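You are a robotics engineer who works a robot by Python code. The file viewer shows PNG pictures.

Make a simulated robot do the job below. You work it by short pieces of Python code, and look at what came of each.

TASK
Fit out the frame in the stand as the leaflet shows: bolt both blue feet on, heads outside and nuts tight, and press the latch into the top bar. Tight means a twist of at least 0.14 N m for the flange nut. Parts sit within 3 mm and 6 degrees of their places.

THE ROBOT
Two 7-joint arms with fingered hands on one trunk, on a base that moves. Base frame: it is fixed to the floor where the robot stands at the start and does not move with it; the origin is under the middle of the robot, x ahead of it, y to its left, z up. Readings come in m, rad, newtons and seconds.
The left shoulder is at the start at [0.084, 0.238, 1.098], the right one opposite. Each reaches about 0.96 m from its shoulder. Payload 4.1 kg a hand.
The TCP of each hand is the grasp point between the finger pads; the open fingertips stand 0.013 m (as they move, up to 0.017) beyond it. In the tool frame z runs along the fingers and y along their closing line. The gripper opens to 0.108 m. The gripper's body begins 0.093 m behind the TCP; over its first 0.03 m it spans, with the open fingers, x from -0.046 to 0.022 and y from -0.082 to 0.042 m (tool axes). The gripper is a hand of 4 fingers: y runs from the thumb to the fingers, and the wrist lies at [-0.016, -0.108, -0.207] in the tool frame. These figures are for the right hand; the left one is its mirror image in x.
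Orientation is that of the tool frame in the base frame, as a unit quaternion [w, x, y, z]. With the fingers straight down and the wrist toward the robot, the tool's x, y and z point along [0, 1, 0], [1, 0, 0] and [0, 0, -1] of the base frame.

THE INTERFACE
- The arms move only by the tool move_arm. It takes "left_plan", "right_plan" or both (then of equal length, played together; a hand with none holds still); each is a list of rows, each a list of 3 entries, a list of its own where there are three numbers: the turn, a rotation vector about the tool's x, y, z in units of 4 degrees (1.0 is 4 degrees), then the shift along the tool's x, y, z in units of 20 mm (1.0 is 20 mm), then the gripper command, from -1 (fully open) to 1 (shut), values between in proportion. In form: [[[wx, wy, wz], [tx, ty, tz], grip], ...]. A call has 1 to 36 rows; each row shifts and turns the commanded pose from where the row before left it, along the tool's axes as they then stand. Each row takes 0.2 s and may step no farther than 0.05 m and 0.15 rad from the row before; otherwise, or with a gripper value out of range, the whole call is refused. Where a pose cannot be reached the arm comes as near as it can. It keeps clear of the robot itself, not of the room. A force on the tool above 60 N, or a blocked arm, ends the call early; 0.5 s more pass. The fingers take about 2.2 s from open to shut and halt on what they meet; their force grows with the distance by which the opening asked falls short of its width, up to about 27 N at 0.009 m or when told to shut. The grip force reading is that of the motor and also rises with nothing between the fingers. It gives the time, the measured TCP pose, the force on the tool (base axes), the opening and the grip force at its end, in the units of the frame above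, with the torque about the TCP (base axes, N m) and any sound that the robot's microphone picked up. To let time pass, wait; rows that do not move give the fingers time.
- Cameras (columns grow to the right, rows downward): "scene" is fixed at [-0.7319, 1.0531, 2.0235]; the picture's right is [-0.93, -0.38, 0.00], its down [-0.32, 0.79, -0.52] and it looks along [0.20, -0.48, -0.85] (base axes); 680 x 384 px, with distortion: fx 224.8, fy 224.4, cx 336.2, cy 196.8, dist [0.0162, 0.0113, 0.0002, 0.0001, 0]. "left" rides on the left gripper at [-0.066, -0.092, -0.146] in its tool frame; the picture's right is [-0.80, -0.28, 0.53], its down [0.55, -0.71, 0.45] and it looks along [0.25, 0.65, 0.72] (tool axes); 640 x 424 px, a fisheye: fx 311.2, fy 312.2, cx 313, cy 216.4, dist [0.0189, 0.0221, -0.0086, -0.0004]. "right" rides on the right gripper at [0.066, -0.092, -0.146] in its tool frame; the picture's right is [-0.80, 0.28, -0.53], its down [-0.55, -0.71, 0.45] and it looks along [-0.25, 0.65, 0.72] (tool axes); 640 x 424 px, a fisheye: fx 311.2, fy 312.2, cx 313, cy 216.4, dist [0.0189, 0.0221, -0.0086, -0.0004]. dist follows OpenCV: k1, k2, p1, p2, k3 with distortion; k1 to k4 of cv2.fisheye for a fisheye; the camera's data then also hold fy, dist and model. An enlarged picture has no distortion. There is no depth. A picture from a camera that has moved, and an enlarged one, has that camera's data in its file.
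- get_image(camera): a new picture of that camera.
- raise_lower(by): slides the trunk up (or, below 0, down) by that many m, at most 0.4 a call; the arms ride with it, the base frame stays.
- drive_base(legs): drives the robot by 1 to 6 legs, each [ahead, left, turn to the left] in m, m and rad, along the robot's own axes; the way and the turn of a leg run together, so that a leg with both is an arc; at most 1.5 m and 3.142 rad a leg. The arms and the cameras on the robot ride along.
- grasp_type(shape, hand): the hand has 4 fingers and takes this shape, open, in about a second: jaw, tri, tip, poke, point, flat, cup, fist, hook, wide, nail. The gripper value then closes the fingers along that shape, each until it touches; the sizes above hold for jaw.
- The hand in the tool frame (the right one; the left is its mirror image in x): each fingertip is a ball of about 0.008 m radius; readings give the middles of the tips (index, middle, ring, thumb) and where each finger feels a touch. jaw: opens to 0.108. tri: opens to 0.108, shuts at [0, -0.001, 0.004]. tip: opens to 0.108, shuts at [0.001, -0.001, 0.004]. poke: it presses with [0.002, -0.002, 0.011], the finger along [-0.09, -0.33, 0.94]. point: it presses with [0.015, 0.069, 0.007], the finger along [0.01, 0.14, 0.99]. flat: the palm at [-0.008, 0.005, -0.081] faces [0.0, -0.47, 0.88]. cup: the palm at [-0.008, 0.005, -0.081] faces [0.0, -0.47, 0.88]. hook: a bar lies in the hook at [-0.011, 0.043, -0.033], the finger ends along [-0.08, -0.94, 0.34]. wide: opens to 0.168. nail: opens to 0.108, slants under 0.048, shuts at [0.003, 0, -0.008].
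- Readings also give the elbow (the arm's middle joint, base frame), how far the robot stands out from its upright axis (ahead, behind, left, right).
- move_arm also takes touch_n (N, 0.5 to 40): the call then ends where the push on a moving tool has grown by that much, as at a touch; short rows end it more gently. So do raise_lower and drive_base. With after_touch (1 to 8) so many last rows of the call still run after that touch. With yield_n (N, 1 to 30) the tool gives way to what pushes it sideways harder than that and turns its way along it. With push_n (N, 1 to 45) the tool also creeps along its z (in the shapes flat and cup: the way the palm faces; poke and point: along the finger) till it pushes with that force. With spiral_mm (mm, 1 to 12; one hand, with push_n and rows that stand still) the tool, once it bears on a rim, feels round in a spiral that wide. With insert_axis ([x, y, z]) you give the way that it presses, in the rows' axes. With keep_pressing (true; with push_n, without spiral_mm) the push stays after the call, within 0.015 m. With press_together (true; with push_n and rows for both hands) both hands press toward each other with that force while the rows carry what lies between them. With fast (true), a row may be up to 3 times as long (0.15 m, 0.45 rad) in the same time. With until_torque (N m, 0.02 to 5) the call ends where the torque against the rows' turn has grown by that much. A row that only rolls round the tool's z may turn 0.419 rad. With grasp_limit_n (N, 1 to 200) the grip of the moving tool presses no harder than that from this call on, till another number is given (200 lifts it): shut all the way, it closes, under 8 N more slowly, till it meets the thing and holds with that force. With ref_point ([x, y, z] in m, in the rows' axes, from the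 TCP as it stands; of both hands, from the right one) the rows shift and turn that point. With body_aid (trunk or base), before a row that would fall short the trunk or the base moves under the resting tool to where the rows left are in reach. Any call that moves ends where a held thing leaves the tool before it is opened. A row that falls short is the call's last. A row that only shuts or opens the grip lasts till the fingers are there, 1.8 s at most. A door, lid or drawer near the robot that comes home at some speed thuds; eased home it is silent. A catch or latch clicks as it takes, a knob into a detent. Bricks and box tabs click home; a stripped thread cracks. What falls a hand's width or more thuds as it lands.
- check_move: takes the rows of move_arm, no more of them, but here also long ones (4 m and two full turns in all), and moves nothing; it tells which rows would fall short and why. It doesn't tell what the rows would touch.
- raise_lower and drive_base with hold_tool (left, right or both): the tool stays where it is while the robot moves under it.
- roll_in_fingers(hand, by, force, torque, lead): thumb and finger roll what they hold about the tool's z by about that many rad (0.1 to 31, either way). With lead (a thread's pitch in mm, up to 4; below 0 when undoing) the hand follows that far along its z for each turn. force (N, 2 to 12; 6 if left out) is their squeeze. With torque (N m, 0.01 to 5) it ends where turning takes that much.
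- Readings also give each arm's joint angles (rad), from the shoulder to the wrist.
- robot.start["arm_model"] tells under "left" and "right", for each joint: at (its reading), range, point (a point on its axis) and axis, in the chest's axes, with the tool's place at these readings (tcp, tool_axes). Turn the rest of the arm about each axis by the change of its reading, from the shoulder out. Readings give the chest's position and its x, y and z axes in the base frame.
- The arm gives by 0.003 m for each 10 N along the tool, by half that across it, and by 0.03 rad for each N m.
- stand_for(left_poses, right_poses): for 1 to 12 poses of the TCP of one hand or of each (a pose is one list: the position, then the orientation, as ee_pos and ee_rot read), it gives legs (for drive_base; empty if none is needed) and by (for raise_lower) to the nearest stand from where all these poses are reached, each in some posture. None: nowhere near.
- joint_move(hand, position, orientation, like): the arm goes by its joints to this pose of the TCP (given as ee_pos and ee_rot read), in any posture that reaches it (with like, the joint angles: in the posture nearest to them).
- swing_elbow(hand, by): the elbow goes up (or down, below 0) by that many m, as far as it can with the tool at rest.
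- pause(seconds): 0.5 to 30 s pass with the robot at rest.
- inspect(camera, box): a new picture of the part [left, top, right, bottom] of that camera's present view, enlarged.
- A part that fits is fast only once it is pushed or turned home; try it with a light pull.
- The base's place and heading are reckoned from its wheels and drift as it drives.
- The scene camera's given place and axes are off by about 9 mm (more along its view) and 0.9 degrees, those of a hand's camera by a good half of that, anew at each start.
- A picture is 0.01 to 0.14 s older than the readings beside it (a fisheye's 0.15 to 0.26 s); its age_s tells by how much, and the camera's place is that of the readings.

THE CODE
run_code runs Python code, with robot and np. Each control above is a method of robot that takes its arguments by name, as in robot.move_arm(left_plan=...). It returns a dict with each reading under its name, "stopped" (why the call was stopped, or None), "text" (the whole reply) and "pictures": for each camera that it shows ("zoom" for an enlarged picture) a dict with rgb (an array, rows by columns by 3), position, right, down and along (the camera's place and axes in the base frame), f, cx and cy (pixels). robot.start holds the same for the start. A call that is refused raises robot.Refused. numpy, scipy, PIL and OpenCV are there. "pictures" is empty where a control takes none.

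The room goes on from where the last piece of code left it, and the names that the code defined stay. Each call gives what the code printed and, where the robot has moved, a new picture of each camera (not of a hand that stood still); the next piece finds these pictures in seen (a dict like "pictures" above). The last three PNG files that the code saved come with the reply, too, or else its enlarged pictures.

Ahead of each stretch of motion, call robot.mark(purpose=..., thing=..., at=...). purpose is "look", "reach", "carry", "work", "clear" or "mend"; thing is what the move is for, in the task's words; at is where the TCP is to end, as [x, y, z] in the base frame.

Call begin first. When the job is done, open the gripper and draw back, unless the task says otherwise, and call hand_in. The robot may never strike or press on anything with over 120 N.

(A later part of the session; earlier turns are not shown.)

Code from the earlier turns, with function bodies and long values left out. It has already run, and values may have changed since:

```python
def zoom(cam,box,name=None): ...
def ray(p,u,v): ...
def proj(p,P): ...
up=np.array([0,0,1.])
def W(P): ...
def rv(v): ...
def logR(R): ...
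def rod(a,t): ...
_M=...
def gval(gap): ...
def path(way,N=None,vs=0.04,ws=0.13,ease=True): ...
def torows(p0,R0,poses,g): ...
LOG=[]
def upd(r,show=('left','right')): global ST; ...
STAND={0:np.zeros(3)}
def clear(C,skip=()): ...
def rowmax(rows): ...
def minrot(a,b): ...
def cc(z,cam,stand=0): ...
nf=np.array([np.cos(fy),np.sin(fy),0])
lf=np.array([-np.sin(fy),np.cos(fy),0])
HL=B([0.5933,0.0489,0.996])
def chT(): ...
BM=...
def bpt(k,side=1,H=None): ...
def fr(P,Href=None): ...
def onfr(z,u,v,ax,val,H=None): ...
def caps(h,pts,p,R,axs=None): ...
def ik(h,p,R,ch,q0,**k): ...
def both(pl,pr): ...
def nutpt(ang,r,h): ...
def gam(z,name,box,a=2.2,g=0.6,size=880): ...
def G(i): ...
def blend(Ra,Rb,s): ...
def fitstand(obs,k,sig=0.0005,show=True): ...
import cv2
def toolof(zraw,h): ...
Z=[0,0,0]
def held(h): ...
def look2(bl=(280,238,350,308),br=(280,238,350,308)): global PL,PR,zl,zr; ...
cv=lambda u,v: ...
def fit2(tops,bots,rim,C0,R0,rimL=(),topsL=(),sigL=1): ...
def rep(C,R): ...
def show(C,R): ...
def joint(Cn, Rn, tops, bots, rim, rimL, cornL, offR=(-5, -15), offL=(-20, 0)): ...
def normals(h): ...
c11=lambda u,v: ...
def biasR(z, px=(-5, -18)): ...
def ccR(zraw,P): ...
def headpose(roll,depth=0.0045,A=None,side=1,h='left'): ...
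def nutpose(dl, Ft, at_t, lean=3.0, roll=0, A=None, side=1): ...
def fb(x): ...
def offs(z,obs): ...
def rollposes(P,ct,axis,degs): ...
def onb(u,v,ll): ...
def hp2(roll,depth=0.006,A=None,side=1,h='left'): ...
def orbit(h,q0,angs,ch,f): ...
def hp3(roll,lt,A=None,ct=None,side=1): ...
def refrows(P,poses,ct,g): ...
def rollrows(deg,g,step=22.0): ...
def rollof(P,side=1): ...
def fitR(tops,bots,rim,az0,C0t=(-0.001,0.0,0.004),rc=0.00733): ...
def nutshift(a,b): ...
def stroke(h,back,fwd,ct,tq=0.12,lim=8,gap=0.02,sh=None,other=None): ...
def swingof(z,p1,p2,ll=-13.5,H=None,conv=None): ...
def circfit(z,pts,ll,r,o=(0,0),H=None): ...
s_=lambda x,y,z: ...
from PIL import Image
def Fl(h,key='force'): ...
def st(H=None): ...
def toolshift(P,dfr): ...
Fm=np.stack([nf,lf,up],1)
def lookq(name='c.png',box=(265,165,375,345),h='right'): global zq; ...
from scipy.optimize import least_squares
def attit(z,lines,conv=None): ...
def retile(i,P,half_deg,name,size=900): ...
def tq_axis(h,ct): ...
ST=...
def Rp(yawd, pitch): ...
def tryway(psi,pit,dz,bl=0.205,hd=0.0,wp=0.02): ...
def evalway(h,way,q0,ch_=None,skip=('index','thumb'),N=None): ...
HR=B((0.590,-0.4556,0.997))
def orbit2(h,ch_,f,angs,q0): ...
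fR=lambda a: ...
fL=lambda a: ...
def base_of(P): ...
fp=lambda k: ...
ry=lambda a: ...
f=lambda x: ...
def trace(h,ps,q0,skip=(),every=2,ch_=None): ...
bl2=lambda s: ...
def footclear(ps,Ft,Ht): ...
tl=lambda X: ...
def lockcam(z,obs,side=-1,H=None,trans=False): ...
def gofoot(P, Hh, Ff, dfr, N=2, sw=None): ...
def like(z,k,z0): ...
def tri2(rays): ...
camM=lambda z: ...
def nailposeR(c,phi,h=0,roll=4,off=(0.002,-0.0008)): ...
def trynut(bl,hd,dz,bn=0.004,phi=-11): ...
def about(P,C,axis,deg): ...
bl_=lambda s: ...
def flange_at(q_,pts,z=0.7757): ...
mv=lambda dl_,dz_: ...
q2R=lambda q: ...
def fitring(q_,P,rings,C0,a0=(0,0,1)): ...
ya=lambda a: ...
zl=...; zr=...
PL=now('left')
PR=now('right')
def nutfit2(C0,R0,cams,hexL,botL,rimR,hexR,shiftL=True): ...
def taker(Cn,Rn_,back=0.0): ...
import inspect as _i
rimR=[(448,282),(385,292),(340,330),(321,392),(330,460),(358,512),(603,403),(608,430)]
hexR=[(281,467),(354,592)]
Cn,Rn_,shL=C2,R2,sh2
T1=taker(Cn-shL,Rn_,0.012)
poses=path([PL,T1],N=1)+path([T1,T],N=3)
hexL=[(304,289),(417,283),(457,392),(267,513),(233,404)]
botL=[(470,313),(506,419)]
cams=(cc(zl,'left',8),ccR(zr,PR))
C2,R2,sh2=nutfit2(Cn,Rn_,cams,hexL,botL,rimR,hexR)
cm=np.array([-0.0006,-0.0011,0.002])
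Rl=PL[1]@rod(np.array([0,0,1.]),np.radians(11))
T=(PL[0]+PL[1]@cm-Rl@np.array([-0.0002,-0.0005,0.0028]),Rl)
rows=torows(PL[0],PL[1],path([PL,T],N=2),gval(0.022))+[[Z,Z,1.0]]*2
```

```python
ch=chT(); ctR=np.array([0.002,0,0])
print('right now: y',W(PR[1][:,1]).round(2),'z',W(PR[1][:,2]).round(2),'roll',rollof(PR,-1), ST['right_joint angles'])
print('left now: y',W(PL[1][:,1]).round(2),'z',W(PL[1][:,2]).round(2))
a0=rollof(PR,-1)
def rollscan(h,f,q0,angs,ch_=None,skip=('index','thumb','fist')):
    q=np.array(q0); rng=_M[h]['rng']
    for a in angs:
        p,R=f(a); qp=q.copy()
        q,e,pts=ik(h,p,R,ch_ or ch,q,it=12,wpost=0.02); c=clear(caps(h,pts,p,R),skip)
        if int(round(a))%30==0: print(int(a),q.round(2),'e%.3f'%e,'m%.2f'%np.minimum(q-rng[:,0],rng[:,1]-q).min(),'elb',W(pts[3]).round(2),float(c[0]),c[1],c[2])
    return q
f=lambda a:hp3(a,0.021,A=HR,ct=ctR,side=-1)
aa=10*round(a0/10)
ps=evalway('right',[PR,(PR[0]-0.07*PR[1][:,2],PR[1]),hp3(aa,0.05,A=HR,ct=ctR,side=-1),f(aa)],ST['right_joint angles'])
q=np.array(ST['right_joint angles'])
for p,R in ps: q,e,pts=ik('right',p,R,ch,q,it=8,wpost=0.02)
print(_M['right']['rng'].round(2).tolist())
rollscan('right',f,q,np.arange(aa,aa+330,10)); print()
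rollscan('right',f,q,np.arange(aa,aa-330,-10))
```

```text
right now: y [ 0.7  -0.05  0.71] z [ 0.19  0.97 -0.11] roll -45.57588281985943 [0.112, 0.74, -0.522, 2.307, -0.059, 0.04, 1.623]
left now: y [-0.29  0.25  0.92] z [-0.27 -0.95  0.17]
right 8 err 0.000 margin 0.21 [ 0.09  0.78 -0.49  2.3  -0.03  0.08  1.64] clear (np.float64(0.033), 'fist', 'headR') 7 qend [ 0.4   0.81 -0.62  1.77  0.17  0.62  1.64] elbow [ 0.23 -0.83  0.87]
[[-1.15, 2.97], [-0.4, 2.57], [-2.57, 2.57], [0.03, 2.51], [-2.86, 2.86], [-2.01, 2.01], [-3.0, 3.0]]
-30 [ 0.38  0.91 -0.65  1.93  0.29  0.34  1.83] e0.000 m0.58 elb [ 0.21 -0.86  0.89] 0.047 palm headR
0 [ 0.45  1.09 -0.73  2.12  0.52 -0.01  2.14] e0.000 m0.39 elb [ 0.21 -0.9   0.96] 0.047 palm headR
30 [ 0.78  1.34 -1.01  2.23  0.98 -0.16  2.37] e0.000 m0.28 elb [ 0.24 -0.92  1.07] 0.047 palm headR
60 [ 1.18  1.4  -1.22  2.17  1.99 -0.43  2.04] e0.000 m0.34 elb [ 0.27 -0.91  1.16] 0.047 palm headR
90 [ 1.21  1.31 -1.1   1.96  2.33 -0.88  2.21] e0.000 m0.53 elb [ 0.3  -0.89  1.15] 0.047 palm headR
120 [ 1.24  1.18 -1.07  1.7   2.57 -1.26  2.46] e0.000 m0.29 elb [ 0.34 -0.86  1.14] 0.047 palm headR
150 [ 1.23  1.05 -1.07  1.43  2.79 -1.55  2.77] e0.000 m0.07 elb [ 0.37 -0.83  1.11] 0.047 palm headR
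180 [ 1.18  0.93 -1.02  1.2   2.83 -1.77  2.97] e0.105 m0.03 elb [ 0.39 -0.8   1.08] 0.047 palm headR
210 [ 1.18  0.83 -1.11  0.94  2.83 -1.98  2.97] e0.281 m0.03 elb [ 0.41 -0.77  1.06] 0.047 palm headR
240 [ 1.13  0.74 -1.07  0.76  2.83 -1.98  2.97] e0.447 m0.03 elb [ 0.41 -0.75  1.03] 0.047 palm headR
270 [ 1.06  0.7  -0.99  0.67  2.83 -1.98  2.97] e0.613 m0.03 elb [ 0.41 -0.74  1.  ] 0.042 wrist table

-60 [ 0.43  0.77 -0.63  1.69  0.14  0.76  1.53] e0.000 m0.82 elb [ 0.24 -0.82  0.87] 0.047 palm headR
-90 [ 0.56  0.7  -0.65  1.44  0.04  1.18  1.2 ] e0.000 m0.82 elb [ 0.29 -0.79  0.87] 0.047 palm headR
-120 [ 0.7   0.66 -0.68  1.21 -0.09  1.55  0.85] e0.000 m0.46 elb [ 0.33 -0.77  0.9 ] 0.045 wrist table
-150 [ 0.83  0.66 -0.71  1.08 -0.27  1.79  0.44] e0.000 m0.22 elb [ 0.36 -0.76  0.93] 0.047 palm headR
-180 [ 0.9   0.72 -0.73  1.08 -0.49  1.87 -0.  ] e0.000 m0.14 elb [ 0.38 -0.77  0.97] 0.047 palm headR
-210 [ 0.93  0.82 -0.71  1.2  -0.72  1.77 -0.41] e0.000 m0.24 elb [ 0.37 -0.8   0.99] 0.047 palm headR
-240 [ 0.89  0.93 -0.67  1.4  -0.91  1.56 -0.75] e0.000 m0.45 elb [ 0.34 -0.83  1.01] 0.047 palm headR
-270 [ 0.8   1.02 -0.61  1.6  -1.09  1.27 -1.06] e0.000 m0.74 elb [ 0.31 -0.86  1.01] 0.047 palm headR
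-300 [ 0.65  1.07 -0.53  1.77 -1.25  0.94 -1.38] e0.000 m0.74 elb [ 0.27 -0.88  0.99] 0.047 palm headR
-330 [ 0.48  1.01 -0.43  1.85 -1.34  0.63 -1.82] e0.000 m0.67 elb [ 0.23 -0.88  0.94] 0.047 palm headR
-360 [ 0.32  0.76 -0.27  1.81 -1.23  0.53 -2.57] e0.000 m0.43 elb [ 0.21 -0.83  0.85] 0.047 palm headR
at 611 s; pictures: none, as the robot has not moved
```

```python
AR=HR-0.0012*up
Ft=np.array([0.0,-0.0014,0.0096]); at_t=np.array([0,0,1.])
TL=nutpose(0.016,Ft,at_t,lean=5,A=AR,side=-1)
TR=hp3(-80,0.036,A=AR,ct=ctR,side=-1)
PRb=(PR[0]-0.045*PR[1][:,2],PR[1])
pr=evalway('right',[PR,PRb,(AR-0.045*nf-0.05*lf+0.003*up,blend(PR[1],TR[1],0.7)),TR],ST['right_joint angles'],N=11)
pl=evalway('left',[PL,(TL[0]-0.03*nf+0.012*lf,blend(PL[1],TL[1],0.7)),TL],ST['left_joint angles'],N=9,skip=())
pl=[PL]*4+pl; pr=[PR]*2+pr
print(len(pl),len(pr))
for a,b in zip(pl,pr): print(fr(a[0],HR),fr(b[0],HR))
print(both(pl[4:],pr[4:]))
trace('left',pl,ST['left_joint angles'])
```

```text
right 11 err 0.000 margin 0.21 [ 0.1   0.77 -0.5   2.3  -0.03  0.07  1.63] clear (np.float64(0.046), 'fist', 'headR') 10 qend [ 0.5   0.72 -0.61  1.5   0.05  1.08  1.35] elbow [ 0.27 -0.8   0.87]
left 9 err 0.000 margin 0.68 [ 1.02  0.61 -1.45  1.61  0.56  1.32  0.34] clear (np.float64(0.025), 'thumb', 'legR') 8 qend [ 0.89  0.61 -1.24  1.57  0.68  1.02  0.51] elbow [0.39 0.05 0.93]
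13 13
[-104.2   36.1   17.6] [-104.6   28.7   14.5]
[-104.2   36.1   17.6] [-104.6   28.7   14.5]
[-104.2   36.1   17.6] [-107.2   14.9   16.1]
[-104.2   36.1   17.6] [-108.8   -2.3   17.6]
[-95.9  38.6  15.5] [-104.8  -16.4   17.3]
[-84.3  42.   12.7] [-94.7 -24.6  14.8]
[-71.1  46.    9.4] [-82.6 -30.8  11.7]
[-57.8  50.    6.2] [-70.5 -37.    8.5]
[-44.6  53.9   2.9] [-58.3 -43.2   5.3]
[-31.5  55.9   0.4] [-44.5 -46.7   2.5]
[-18.8  53.6  -0.6] [-27.2 -44.4   0.6]
[-7.8 49.4 -0.6] [-10.3 -39.6  -0.7]
[ 0.  46.3 -0.6] [  2.  -36.   -1.5]
(np.float64(0.077), 'index', 'index', 0)
0 [ 0.49 -0.42  1.01] [ 1.03  0.61 -1.45  1.62  0.55  1.33  0.33] e0.000 elb [0.42 0.03 0.97] wr [ 0.59 -0.25  0.89] 0.063 fist loopR
2 [ 0.49 -0.42  1.01] [ 1.    0.6  -1.41  1.61  0.51  1.31  0.36] e0.000 elb [0.41 0.03 0.96] wr [ 0.59 -0.25  0.89] 0.063 fist loopR
4 [ 0.49 -0.42  1.01] [ 0.97  0.59 -1.37  1.6   0.5   1.29  0.4 ] e0.000 elb [0.41 0.03 0.95] wr [ 0.59 -0.25  0.88] 0.059 fist loopR
6 [ 0.52 -0.41  1.01] [ 0.93  0.61 -1.33  1.59  0.53  1.23  0.45] e0.000 elb [0.4  0.04 0.94] wr [ 0.6  -0.23  0.87] 0.051 thumb footR
8 [ 0.55 -0.4   1.  ] [ 0.9   0.61 -1.28  1.57  0.56  1.17  0.49] e0.000 elb [0.39 0.05 0.93] wr [ 0.6  -0.22  0.87] 0.048 index loopR
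10 [ 0.57 -0.4   1.  ] [ 0.87  0.61 -1.23  1.56  0.6   1.08  0.53] e0.000 elb [0.39 0.05 0.92] wr [ 0.61 -0.21  0.87] 0.036 index loopR
12 [ 0.59 -0.41  1.  ] [ 0.86  0.59 -1.19  1.56  0.62  1.    0.55] e0.000 elb [0.39 0.04 0.92] wr [ 0.61 -0.21  0.87] 0.025 thumb legR
at 611 s; pictures: none, as the robot has not moved
```

```python
rl=torows(PL[0],PL[1],pl,1.0); rr=torows(PR[0],PR[1],pr,[gval(0.014)]*3+[gval(0.02)]*10)
print(rowmax(rl),rowmax(rr))
robot.mark(purpose='carry',thing='flange nut',at=base_of(TL[0]))
r=upd(robot.move_arm(left_plan=rl,right_plan=rr,grasp_limit_n=3)); st(HR)
look2((265,205,385,325),(250,200,390,340))
```

```text
(np.float64(0.05290285336278257), np.float64(0.01420353530231478)) (np.float64(0.08036770790181093), np.float64(0.017651074666767488))
t 615.4 stopped: None
left W [ 0.5835 -0.3929  0.9968] F(W) [ 0.874  0.19  -0.6  ] T(W) [0.034 0.012 0.   ] gap 0.0117 gf 2.9 elbowW [0.3809 0.0626 0.9633] q [0.993, 0.667, -1.398, 1.635, 0.843, 1.08, 0.374]
right W [ 0.5907 -0.4743  0.9948] F(W) [-0.8227  0.4161  0.    ] T(W) [-0.0146 -0.0169  0.02  ] gap 0.0191 gf 0.0 elbowW [ 0.2771 -0.7954  0.8584] q [0.471, 0.7, -0.56, 1.513, 0.0, 1.07, 1.379]
  > left_touch: [[-0.0011, 0.0046, 0.0054], -, -, [0.0012, -0.0073, 0.0033]]
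  > left joints allow a turn about the tool's z of: [3.665, -4.363]
  > right joints allow a turn about the tool's z of: [1.92, -5.236]
left [-2.3 45.8 -0.2] gap 0.0117 gf 2.9 F [ 0.88  0.15 -0.6 ] T [0.03 0.01 0.  ] touch [[-0.0011, 0.0046, 0.0054], None, None, [0.0012, -0.0073, 0.0033]]
right [  0.9 -35.8  -2.2] gap 0.0191 gf 0.0 F [-0.8   0.46  0.  ] T [-0.02 -0.02  0.02] touch None
at 615 s; pictures: scene, right, left, a.png, b.png
```

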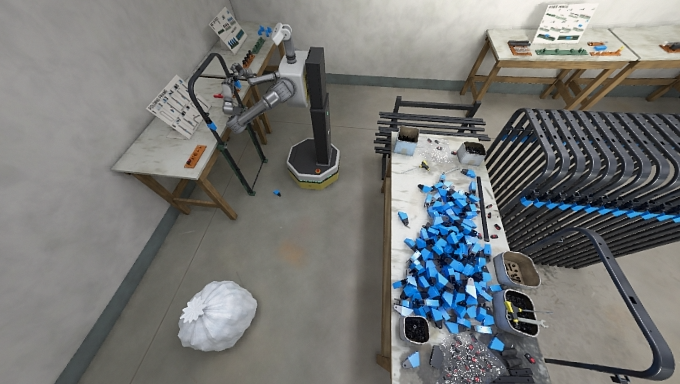

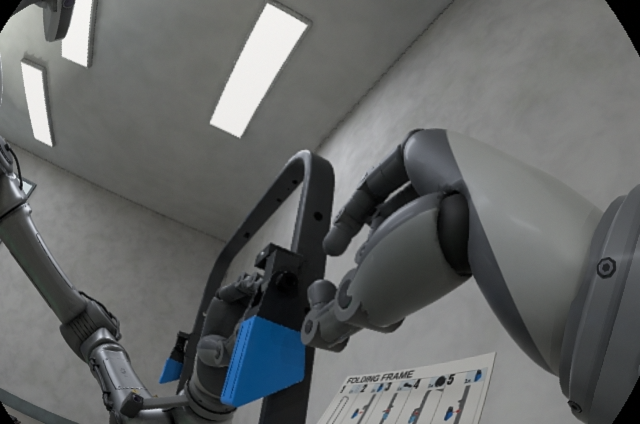

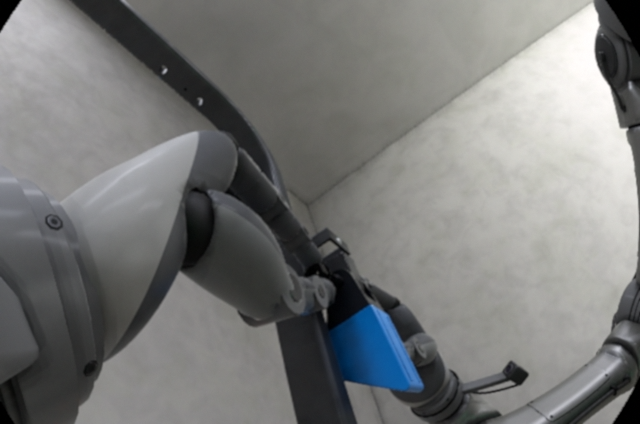

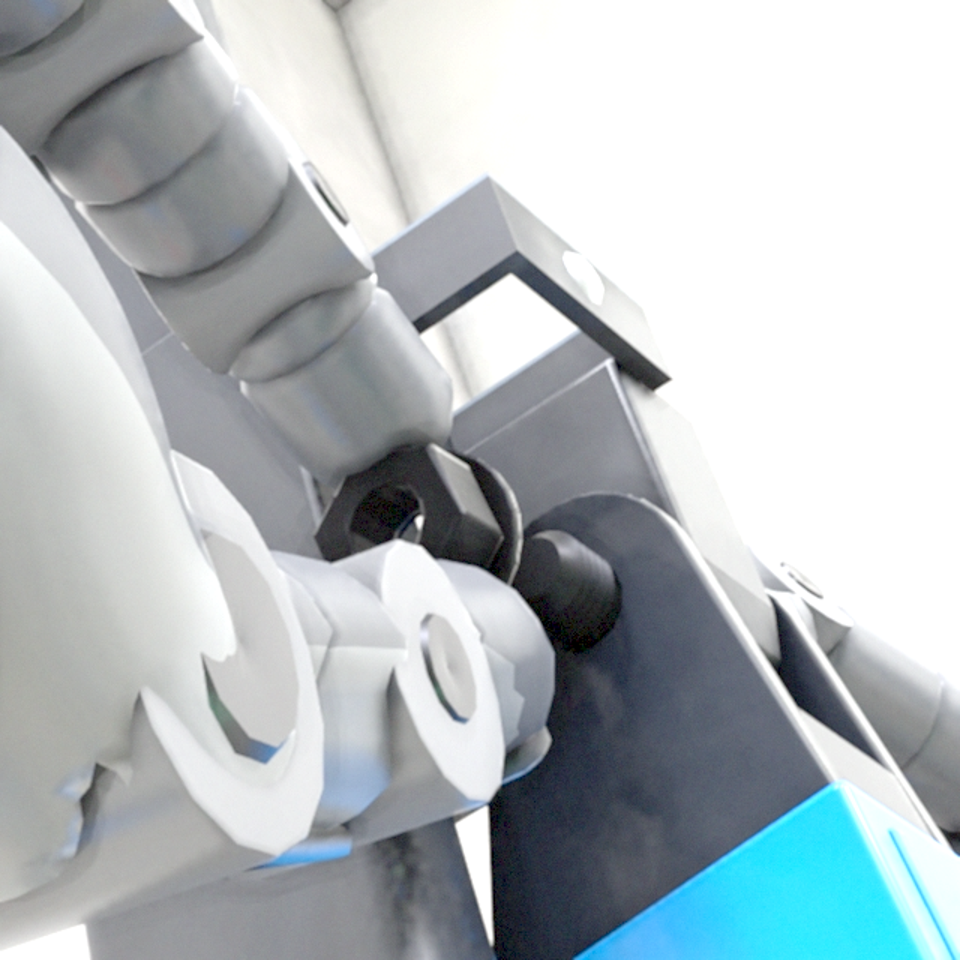

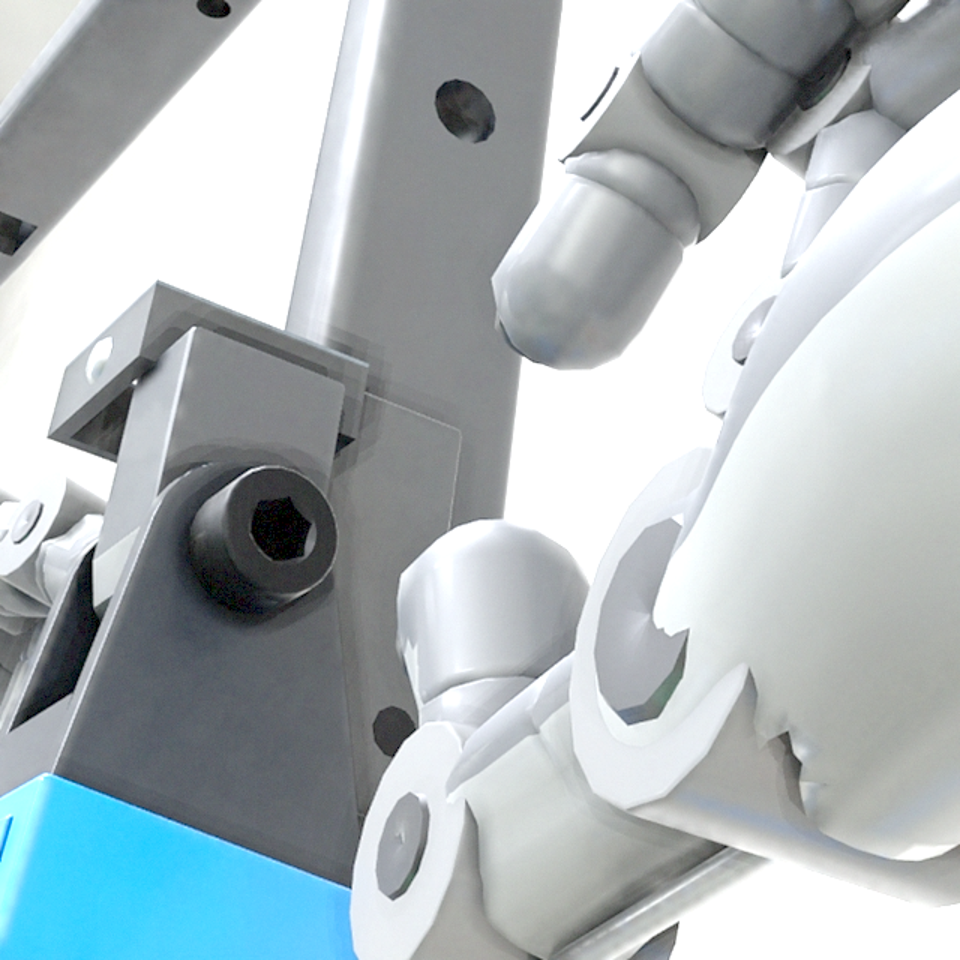

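```python
BM['kfi']=(-9.1,-7.9,23.1)
cLk=lockcam(cc(zl,'left',8),{'b':(488,176),'bb':(517,251),'ab':(671,379),'kfi':(611,360)})
cRk=lockcam(ccR(zr,PR),{'a':(158,281),'c':(369,364),'bb':(50,437),'kf':(194,327),'kb':(345,381),'sh':(394,732),'stb':(461,431)})
zl0=zl; zl2=zoom('left',(298,250,352,304)); gam(zl2,'a.png',[0,0,640,640],a=4,g=0.5,size=960)
```

```text
res [0.32 0.17 0.34 0.24] rot [0.17 0.16 0.31] shift [ 4.3 -3.4 -1. ]
res [0.36 0.14 0.69 0.68 0.11 0.2  0.79] rot [-0.05  1.    0.57] shift [ 8.3 -5.8  1.5]
at 615 s; pictures: a.png
```

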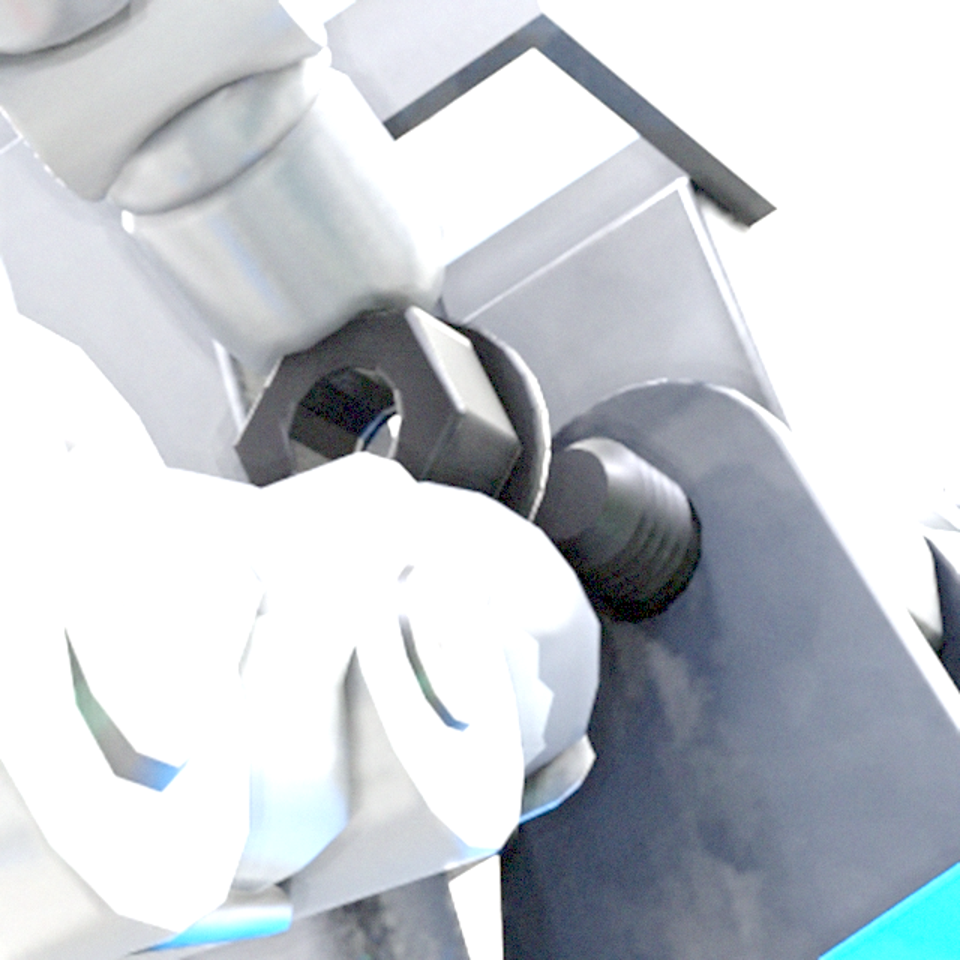

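```python
obsL={'b':(488,176),'bb':(517,251),'ab':(671,379),'kfi':(611,360)}
obsR={'a':(158,281),'c':(369,364),'bb':(50,437),'kf':(194,327),'kb':(345,381),'sh':(394,732),'stb':(461,431)}
def jointfit(cams,obss,H,side=-1,sr=0.003,sp=0.001):
    n=len(cams)
    def mk(z,x):
        q=dict(z); Rm=rv(x[:3]); q['position']=z['position']+x[3:6]
        for k_ in ('right','down','along'): q[k_]=Rm@z[k_]
        return q
    def f(x):
        r=[]; Rz=rod(up,x[3])
        for i,(z,obs) in enumerate(zip(cams,obss)):
            q=mk(z,x[4+6*i:10+6*i])
            for k,p in obs.items():
                o,d=ray(q,*cv(*p)); X=H+x[:3]+Rz@(bpt(k,side,H)-H)-o; r+=list((X-d*(X@d))/0.0003)
        pr=[x[:3]/0.02,[x[3]/0.02]]
        for i in range(n): pr+=[x[4+6*i:7+6*i]/sr,x[7+6*i:10+6*i]/sp]
        return np.r_[r,np.concatenate(pr)]
    s=least_squares(f,np.zeros(4+6*n),x_scale=1e-3,loss='soft_l1'); m=sum(len(o) for o in obss)*3
    print('res',np.round(np.linalg.norm(s.fun[:m].reshape(-1,3),axis=1)*0.3,2),'H shift',(s.x[:3]@Fm*1000).round(1),'yaw',np.degrees(s.x[3]).round(2))
    for i in range(n): print(' cam',i,np.degrees(s.x[4+6*i:7+6*i]).round(2),(s.x[7+6*i:10+6*i]@Fm*1000).round(1))
    return H+s.x[:3],s.x[3],[mk(z,s.x[4+6*i:10+6*i]) for i,z in enumerate(cams)]
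cL0=cc(zl,'left',8); cR0=ccR(zr,PR)
HR8,yw8,(cL1,cR1)=jointfit([cL0,cR0],[obsL,obsR],HR)
print(W(HR8))
print('head top',onfr(cR1,*cv(280,528),1,-20.3,HR8).round(1))
c2=like(cc(zl2,'left',8),cL1,cL0)
print('tip',onfr(c2,*cv(568,494),1,20.4,HR8).round(1))
def nutfit1(z,P,hexL,botL,C0,R0,rim=(),zc=None):
    pp=lambda h:(proj(z,[C0+R0@nutpt(a,0.00742,h) for a in range(0,360,60)])+0.5)*1.5-0.5
    pts=[(p,nutpt(60*np.argmin(np.linalg.norm(pp(h)-np.array(p),axis=1)),0.00742,h)) for ps_,h in ((hexL,0),(botL,0.0053)) for p in ps_]
    def f(x):
        R=rv(x[:3])@R0; C=C0+x[3:6]; r=[]
        for p,X in pts:
            o,d=ray(z,*cv(*p)); Y=C+R@X-o; r+=list((Y-d*(Y@d))/0.00015)
        for p in rim:
            o,d=ray(z,*cv(*p)); a=R[:,2]; q=C+0.0053*a; X=o+d*((q-o)@a)/(d@a); r.append((np.linalg.norm(X-q)-0.0085)/0.00015)
        Ct=P[1].T@(C-P[0]); return np.r_[r,(Ct[:2]-zc[:2])/0.0006,(Ct[2]-zc[2])/0.0015]
    s=least_squares(f,np.zeros(6),x_scale=1e-3,loss='soft_l1'); C,R=C0+s.x[3:6],rv(s.x[:3])@R0
    print('res',np.abs(s.fun).max().round(1),'tool hex end',(P[1].T@(C-P[0])*1000).round(1),'axis',(P[1].T@R[:,2]).round(3),'az',(np.degrees(np.arctan2((P[1].T@R)[1,0],(P[1].T@R)[0,0]))%60).round(1)); return C,R
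c0=np.array([0,-0.0014,0.0028]); R0=PL[1]@rod(np.array([0,0,1.]),np.radians(18))
print((proj(c2,[PL[0]+PL[1]@c0+R0@nutpt(a,0.00742,0) for a in range(0,360,60)])+0.5)*1.5-0.5)
Cn,Rn_=nutfit1(c2,PL,[(409,308),(463,409),(237,445)],[(469,341),(519,444)],PL[0]+PL[1]@c0,R0,rim=[(505,352),(535,400),(544,450),(531,510)],zc=c0)
print('flange',fr(Cn+0.0068*Rn_[:,2],HR8),'axis',W(Rn_[:,2]).round(3)); st(HR8); print(fr(PL[0],HR8),fr(PR[0],HR8))
```

```text
res [0.24 0.25 0.28 0.28 0.29 0.22 0.16 0.42 0.37 0.19 0.33] H shift [-7.5  6.4 -0.6] yaw -2.0
 cam 0 [-0.01 -0.02 -0.07] [-0.3  0.2  0.1]
 cam 1 [-0.06  0.15  0.03] [ 0.3 -0.3 -0.1]
[ 0.5825 -0.4492  0.9964]
head top [ -0.8 -20.3  -1.8]
tip [ 1.2 20.4 -0.9]
[[228.113  478.4339]
 [283.6132 353.3882]
 [398.8676 321.6725]
 [462.9402 417.5429]
 [406.7778 548.7761]
 [287.1735 577.822 ]]
res 4.4 tool hex end [-1.1 -1.2  1.9] axis [-0.039 -0.028  0.999] az 24.2
flange [ 5.3 29.9 -1.1] axis [-0.042 -0.998  0.055]
left [ 5.2 39.5  0.4] gap 0.0117 gf 2.9 F [ 0.88  0.15 -0.6 ] T [0.03 0.01 0.  ] touch [[-0.0011, 0.0046, 0.0054], None, None, [0.0012, -0.0073, 0.0033]]
right [  8.4 -42.2  -1.6] gap 0.0191 gf 0.0 F [-0.8   0.46  0.  ] T [-0.02 -0.02  0.02] touch None
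[ 6.6 38.7 -0.5] [  9.3 -42.5  -0.5]
at 615 s; pictures: none, as the robot has not moved
```

```python
zf=zoom('right',(150,318,220,388)); gam(zf,'a.png',[0,0,640,640],a=2.5,g=0.55,size=960)
cf=like(ccR(zf,PR),cR1,cR0)
for k in ('a','b','bb','ab','kf','holei'): print(k,((proj(cf,[bpt(k,1,HL)+HR8-HR])+0.5)*1.5-0.5).round())
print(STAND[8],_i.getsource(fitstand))
```

```text
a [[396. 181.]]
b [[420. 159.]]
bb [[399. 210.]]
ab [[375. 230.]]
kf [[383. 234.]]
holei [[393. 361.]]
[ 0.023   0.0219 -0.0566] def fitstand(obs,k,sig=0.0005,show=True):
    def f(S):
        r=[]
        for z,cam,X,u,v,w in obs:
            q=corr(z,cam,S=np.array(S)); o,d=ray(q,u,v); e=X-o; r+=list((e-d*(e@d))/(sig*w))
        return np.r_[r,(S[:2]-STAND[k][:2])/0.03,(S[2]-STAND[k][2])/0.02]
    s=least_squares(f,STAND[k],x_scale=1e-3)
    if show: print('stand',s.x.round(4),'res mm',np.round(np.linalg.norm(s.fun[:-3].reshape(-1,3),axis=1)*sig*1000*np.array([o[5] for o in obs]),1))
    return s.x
at 615 s; pictures: a.png
```

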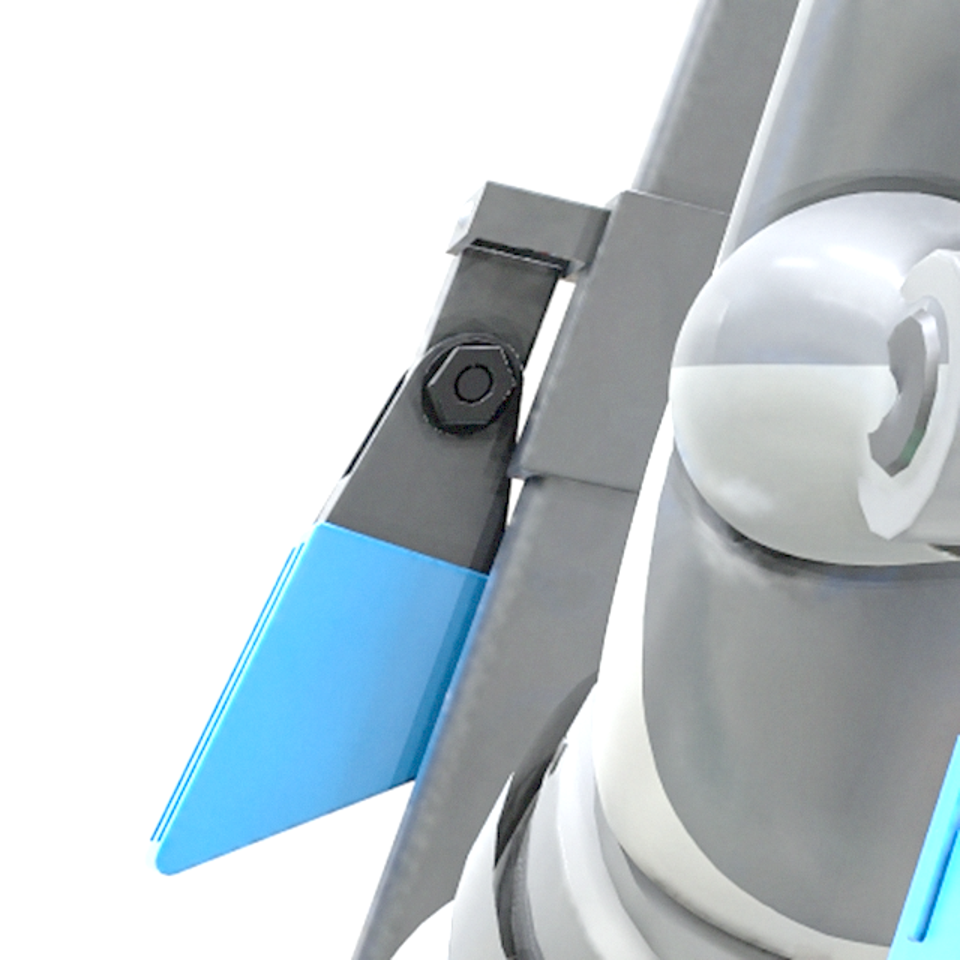

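```python
def fixstand(cams_obs,k):
    # cams_obs: (camera dict in the present true frame, [(X,(u,v),w)])
    def f(x):
        Rz=rod(up,x[2]); r=[]
        for i,(z,obs) in enumerate(cams_obs):
            for X,p,w in obs:
                o,d=ray(z,*cv(*p)); o=HR+Rz@(o-HR)+np.array([x[0],x[1],0]); d=Rz@d; e=X-o; r+=list((e-d*(e@d))/(0.0004*w))
        return np.array(r)
    s=least_squares(f,np.zeros(3),x_scale=1e-3,loss='soft_l1'); print('fix',(np.r_[s.x[:2],0]@Fm*1000).round(1),np.degrees(s.x[2]).round(2),'res',np.round(np.linalg.norm(s.fun.reshape(-1,3),axis=1),1))
    Rz=rod(up,s.x[2]); S=STAND[k]; p=HR+Rz@(np.array([S[0],S[1],0])-HR)+np.array([s.x[0],s.x[1],0]); return np.array([p[0],p[1],S[2]+s.x[2]])
far={'b':(488,181),'bb':(467,237),'stfi':(622,192),'sbfi':(512,476)}
Snew=fixstand([(cL0,[(bpt(k,-1,HR),p,1) for k,p in obsL.items()]),(cR0,[(bpt(k,-1,HR),p,1) for k,p in obsR.items()]),(ccR(zf,PR),[(bpt(k,1,HL),p,3) for k,p in far.items()])],8)
S8old=STAND[8].copy(); STAND[8]=Snew; print(Snew)
def reframe(P,S0,S1):
    R0=rod(up,S0[2]); R1=rod(up,S1[2]); return R1@R0.T@(P[0]-np.r_[S0[:2],0])+np.r_[S1[:2],0],R1@R0.T@P[1]
PL=reframe(PL,S8old,Snew); PR=reframe(PR,S8old,Snew); ch=chT(); print('chest',W(ch[0]))
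cL0=cc(zl,'left',8); cR0=ccR(zr,PR)
HR8,yw8,(cL1,cR1)=jointfit([cL0,cR0],[obsL,obsR],HR)
cLk=lockcam(cL0,obsL); cRk=lockcam(cR0,obsR)
print('head top',onfr(cRk,*cv(280,528),1,-20.3,HR).round(1))
c2=like(cc(zl2,'left',8),cLk,cL0)
print('tip',onfr(c2,*cv(568,494),1,20.4,HR).round(1))
R0=PL[1]@rod(np.array([0,0,1.]),np.radians(22))
Cn,Rn_=nutfit1(c2,PL,[(409,308),(463,409),(237,445)],[(469,341),(519,444)],PL[0]+PL[1]@c0,R0,rim=[],zc=c0)
print('flange',fr(Cn+0.0068*Rn_[:,2],HR),'axis',W(Rn_[:,2]).round(3)); st(HR); print(fr(PL[0],HR),fr(PR[0],HR),W(PR[1][:,2]).round(3),W(PL[1][:,2]).round(3))
def overlay(z,raw,ptsets,name,a=4,g=0.5):
    I=gam(raw,name,[0,0,640,640],a=a,g=g,size=960).copy()
    for pts,col in ptsets:
        for u,v in (proj(z,pts)+0.5)*1.5-0.5: cv2.circle(I,(int(u),int(v)),3,col,-1)
    Image.fromarray(I).save(name)
overlay(c2,zl2,[([Cn+Rn_@nutpt(a,0.00742,h) for a in range(0,360,60) for h in (0,0.0053)],(255,0,0)),([Cn+Rn_@nutpt(a,0.0085,h) for a in range(0,360,15) for h in (0.0068,)],(0,200,0)),([Cn+Rn_@nutpt(a,0.0036,0) for a in range(0,360,20)],(0,100,255))],'a.png')
```

```text
fix [ 7.7 -6.3  0. ] 1.56 res [2.4 2.9 2.5 3.2 2.  1.4 0.8 2.1 0.4 0.6 1.  0.5 1.4 0.8 2. ]
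[ 0.0237 -0.0004 -0.0295]
chest [ 0.0112 -0.3555  1.1107]
res [0.26 0.26 0.3  0.29 0.27 0.21 0.14 0.41 0.4  0.18 0.32] H shift [ 0.  -0.1 -0.6] yaw -0.52
 cam 0 [-0.01 -0.02 -0.07] [-0.3  0.3  0.1]
 cam 1 [-0.06  0.14  0.03] [ 0.3 -0.3 -0.1]
res [0.15 0.18 0.2  0.22] rot [-0.02 -0.03 -0.12] shift [-0.5  0.7  0.3]
res [0.29 0.19 0.18 0.4  0.33 0.12 0.34] rot [-0.12  0.38  0.3 ] shift [ 0.6 -0.5  0.8]
head top [ -0.3 -20.3  -1.8]
tip [ 0.5 20.4 -1. ]
res 2.0 tool hex end [-1.2 -0.6  1.8] axis [-0.05  -0.047  0.998] az 24.7
flange [ 4.3 30.1 -1.3] axis [-0.027 -0.999  0.037]
left [ 4.2 39.5 -0.2] gap 0.0117 gf 2.9 F [ 0.88  0.17 -0.6 ] T [0.03 0.01 0.  ] touch [[-0.0011, 0.0046, 0.0054], None, None, [0.0012, -0.0073, 0.0033]]
right [  9.6 -42.   -2.2] gap 0.0191 gf 0.0 F [-0.81  0.43  0.  ] T [-0.01 -0.02  0.02] touch None
[ 5.6 38.8 -1.1] [ 10.6 -42.4  -1.1] [-0.019  1.    -0.   ] [ 0.023 -0.996  0.083]
at 615 s; pictures: a.png
```

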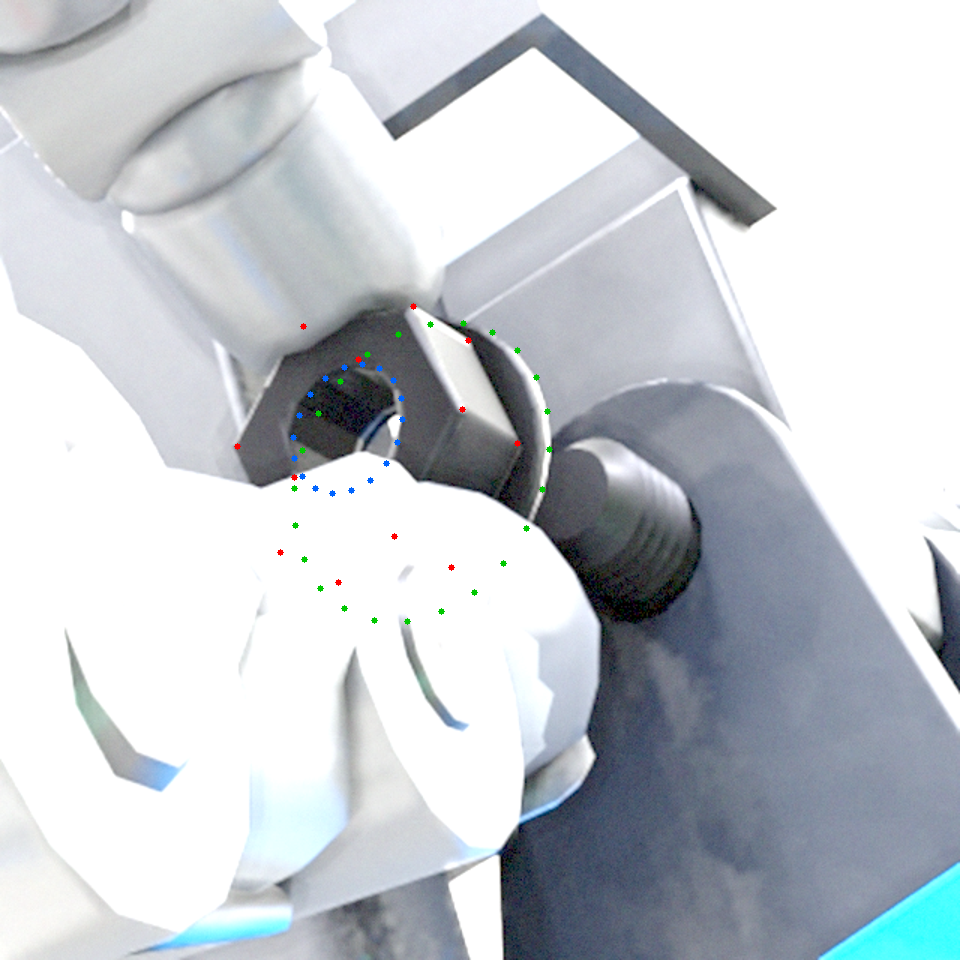

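```python
def unlock(X,ck,c0_):
    """a point seen by the locked camera, in the frame of the unlocked one (the arm's own)"""
    M0=np.stack([c0_[a] for a in ('right','down','along')],1); M1=np.stack([ck[a] for a in ('right','down','along')],1)
    return c0_['position']+M0@M1.T@(X-ck['position'])
F3=np.stack([nf,lf,up],1)
head=unlock(HR+F3@np.array([-0.3,-20.3,-1.6])*1e-3,cRk,cR0); AR=head+0.0203*lf
print(fr(AR,HR))
TR=hp3(-80,0.0185,A=AR,ct=ctR,side=-1)
Fg=unlock(Cn+0.0068*Rn_[:,2],cLk,cL0); tipL=unlock(HR+F3@np.array([0.4,20.4,-1.0])*1e-3,cLk,cL0)
Ft=PL[1].T@(Fg-PL[0]); at_t=PL[1].T@Rn_[:,2]; print(Ft*1000,at_t)
Rl=minrot(Rn_[:,2],-lf-0.01*nf+0.02*up)@PL[1]
TL=(tipL+0.0025*lf-Rl@Ft,Rl); print(fr(TL[0],HR),fr(TR[0],HR))
pr=path([PR,(TR[0]-0.008*lf,TR[1]),TR],N=4); pl=path([PL,(TL[0]+0.003*lf,TL[1]),TL],N=4)
rl=torows(PL[0],PL[1],pl+[TL]*2,1.0); rr=torows(PR[0],PR[1],pr+[TR]*2,[gval(0.02)]*6)
robot.mark(purpose='reach',thing='bolt',at=base_of(TR[0]))
r=upd(robot.move_arm(left_plan=rl[:5],right_plan=rr[:5]),show=())
r=upd(robot.move_arm(right_plan=[[Z,Z,1.0]]*2,grasp_limit_n=8)); st(HR)
look2((285,240,365,320),(270,225,370,325))
```

```text
[-0.6  0.1 -1.8]
[-0.7179 -1.3717  9.147 ] [-0.0501 -0.0466  0.9977]
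[ 1.6 31.5 -0.7] [  1.4 -18.4  -2.1]
t 616.6 stopped: None
  > left_touch: [[-0.0012, 0.0051, 0.005], -, -, [0.0008, -0.0084, 0.0026]]
  > left joints allow a turn about the tool's z of: [6.283, -4.363]
  > right joints allow a turn about the tool's z of: [2.269, -5.236]
t 618.1 stopped: None
left W [ 0.58   -0.399   0.9971] F(W) [-0.3857  0.5111  0.2   ] T(W) [0. 0. 0.] gap 0.0117 gf 3.3 elbowW [0.3789 0.065  0.9614] q [0.988, 0.665, -1.389, 1.66, 0.852, 1.045, 0.351]
right W [ 0.5828 -0.452   0.9952] F(W) [ 1.2084 -0.9272  5.    ] T(W) [-0.0314  0.039   0.01  ] gap 0.0 gf 7.6 elbowW [ 0.2708 -0.7921  0.8482] q [0.449, 0.67, -0.56, 1.578, -0.019, 0.993, 1.351]
  > left_touch: [[-0.0013, 0.0046, 0.0053], -, -, [0.0004, -0.0078, 0.0036]]
  > right_touch: [[0.0026, 0.004, -0.0027], -, -, -]
  > right joints allow a turn about the tool's z of: [2.269, -5.236]
left [ 0.6 33.4  0.1] gap 0.0117 gf 3.3 F [-0.37  0.52  0.2 ] T [0. 0. 0.] touch [[-0.0013, 0.0046, 0.0053], None, None, [0.0004, -0.0078, 0.0036]]
right [  2.2 -19.6  -1.8] gap 0.0 gf 7.6 F [ 1.19 -0.95  5.  ] T [-0.03  0.04  0.01] touch [[0.0026, 0.004, -0.0027], None, None, None]
at 619 s; pictures: scene, right, left, a.png, b.png
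```

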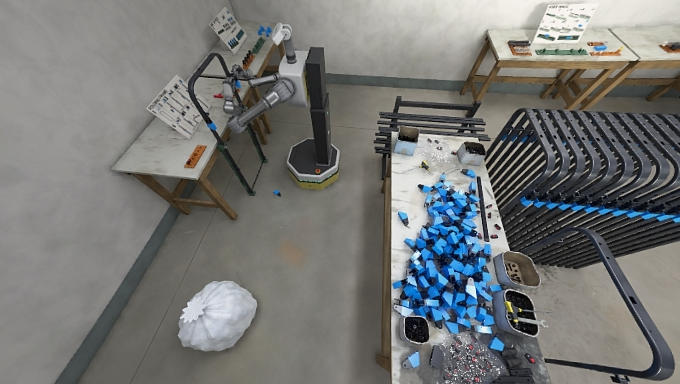

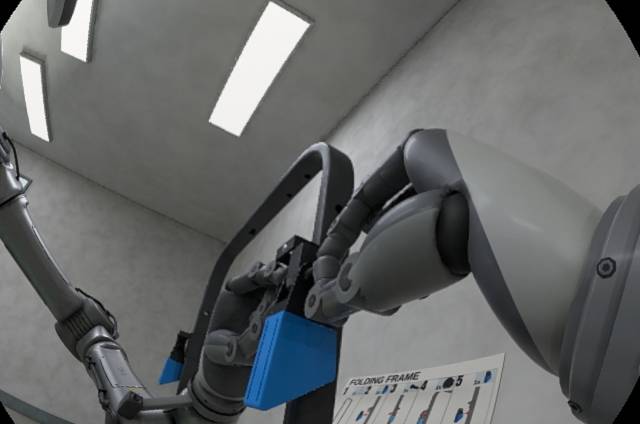

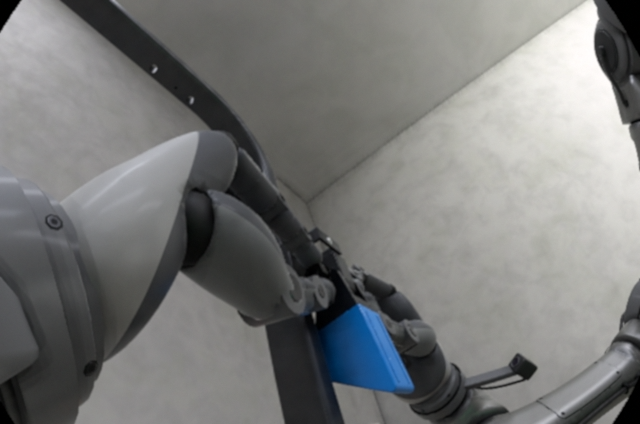

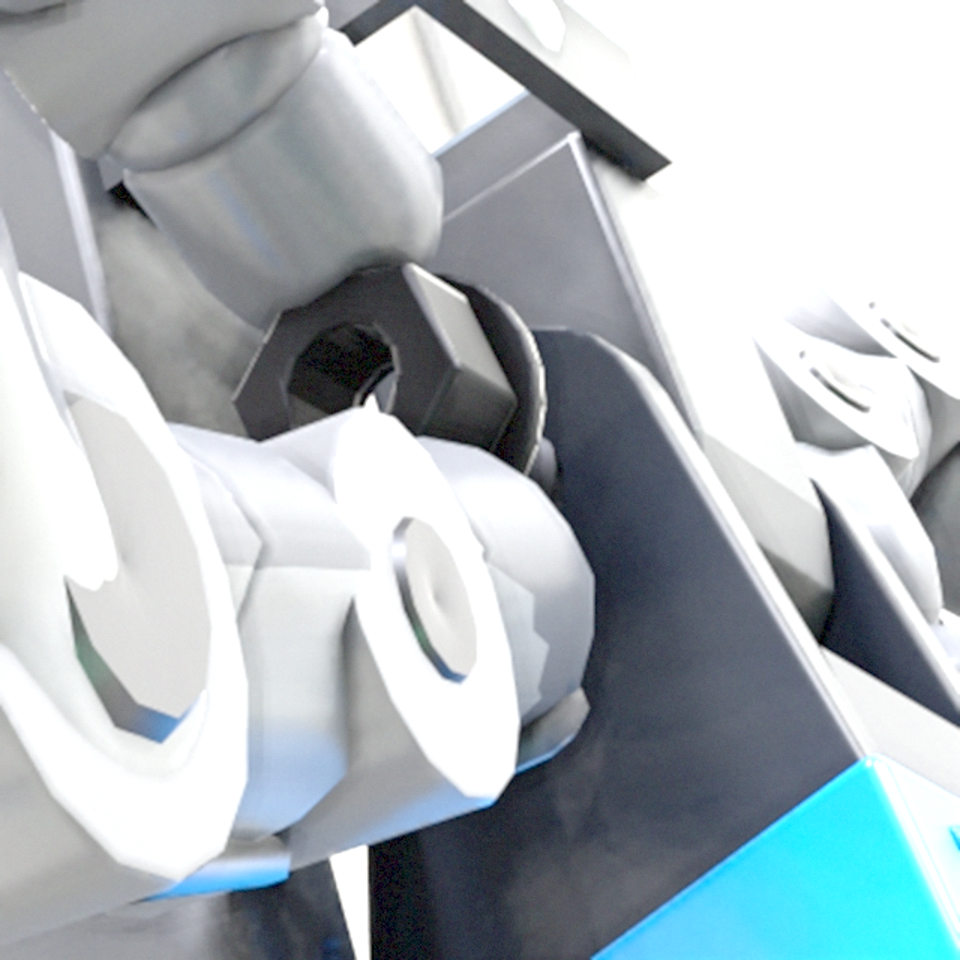

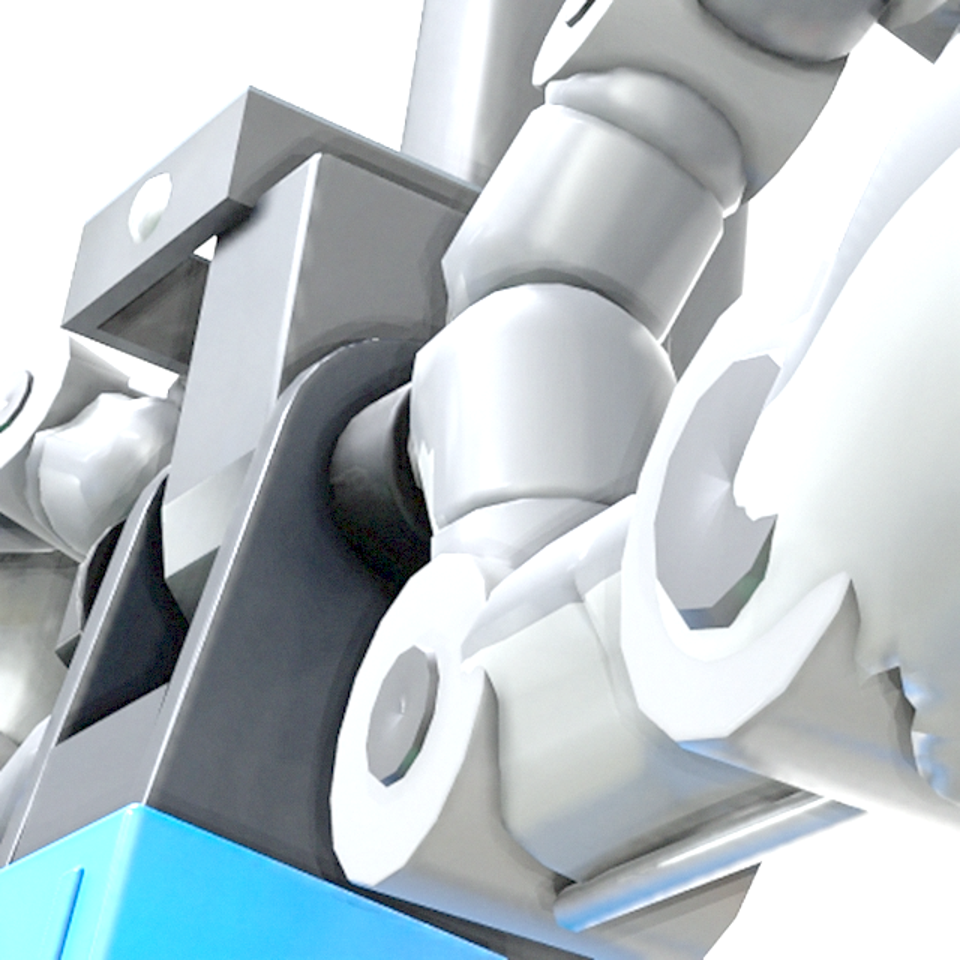

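```python
cR0=ccR(zr,PR); cRk=lockcam(cR0,{'a':(251,87),'bb':(62,327),'kf':(321,153),'ab':(226,197),'b':(83,222)})
hd=unlock(HR+F3@np.array([-0.3,-20.3,-1.6])*1e-3,cRk,cR0)
print('head top in tool',(PR[1].T@(hd-PR[0])*1000).round(1),fr(PR[0],HR),LOG[-1]['right_fingertips'])
ring=lambda C,r,n=24:[C+r*(np.cos(a)*nf+np.sin(a)*up) for a in np.linspace(0,2*np.pi,n,endpoint=False)]
Hc=HR+F3@np.array([-0.3,0,-1.6])*1e-3
overlay(cRk,zr,[(ring(Hc-0.0203*lf,0.0065),(255,0,0)),(ring(Hc-0.0123*lf,0.0065),(0,200,0))],'b.png',a=4,g=0.5)
# earlier grips on the left bolt's head
for L in LOG[-400:]:
    t=L.get('left_touch')
    if t and t[0] and t[3] and abs(L.get('left_finger_gap',1)-0.003)<0.003 and L['t']>400: print(L['t'],t[0],t[3],L['left_finger_gap'],L['left_grip_force'])
```

```text
res [0.17 0.24 0.12 0.3  0.3 ] rot [-0.01  0.03 -0.03] shift [ 0.7 -1.2  1. ]
head top in tool [ 1.9 -1.1 -0.1] [  0.9 -19.   -1.9] [[0.0031, 0.0082, -0.0072], [-0.0086, -0.0034, -0.0557], [-0.0271, -0.0083, -0.0636], [0.0034, -0.0039, -0.0098]]
413.2 [-0.001, 0.0053, -0.0017] [0.0, -0.0057, -0.0018] 0.0054 11.9
429.8 [0.0006, 0.0051, 0.0009] [0.0015, -0.0058, 0.0001] 0.0013 20.7
432.3 [-0.0016, 0.0064, 0.0001] [0.0011, -0.0064, 0.0001] 0.0018 26.9
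434.2 [-0.0035, 0.006, 0.0011] [0.0007, -0.0049, 0.0008] 0.0008 27.0
453.8 [-0.0025, 0.0075, 0.0006] [-0.0017, -0.0053, 0.0] 0.0029 9.7
455.2 [-0.0029, 0.0073, -0.0007] [-0.0022, -0.0058, -0.0006] 0.0024 21.4
456.7 [-0.0052, 0.0069, 0.0009] [-0.002, -0.0066, -0.0006] 0.0018 13.5
458.9 [-0.0043, 0.0059, -0.0001] [-0.0024, -0.0069, 0.0001] 0.0018 26.8
460.1 [-0.0055, 0.0069, 0.0002] [-0.0028, -0.0056, 0.0001] 0.0021 27.5
472.2 [-0.008, 0.0016, 0.0098] [-0.0006, -0.0048, 0.0078] 0.0002 26.4
483.0 [-0.0036, 0.0074, -0.0006] [-0.0003, -0.0046, -0.0001] 0.0005 11.5
484.1 [-0.003, 0.0064, 0.0013] [-0.0009, -0.0056, 0.0013] 0.0006 20.6
485.0 [-0.0019, 0.0083, 0.0006] [-0.0042, -0.0041, 0.001] 0.0003 27.4
at 619 s; pictures: b.png
```

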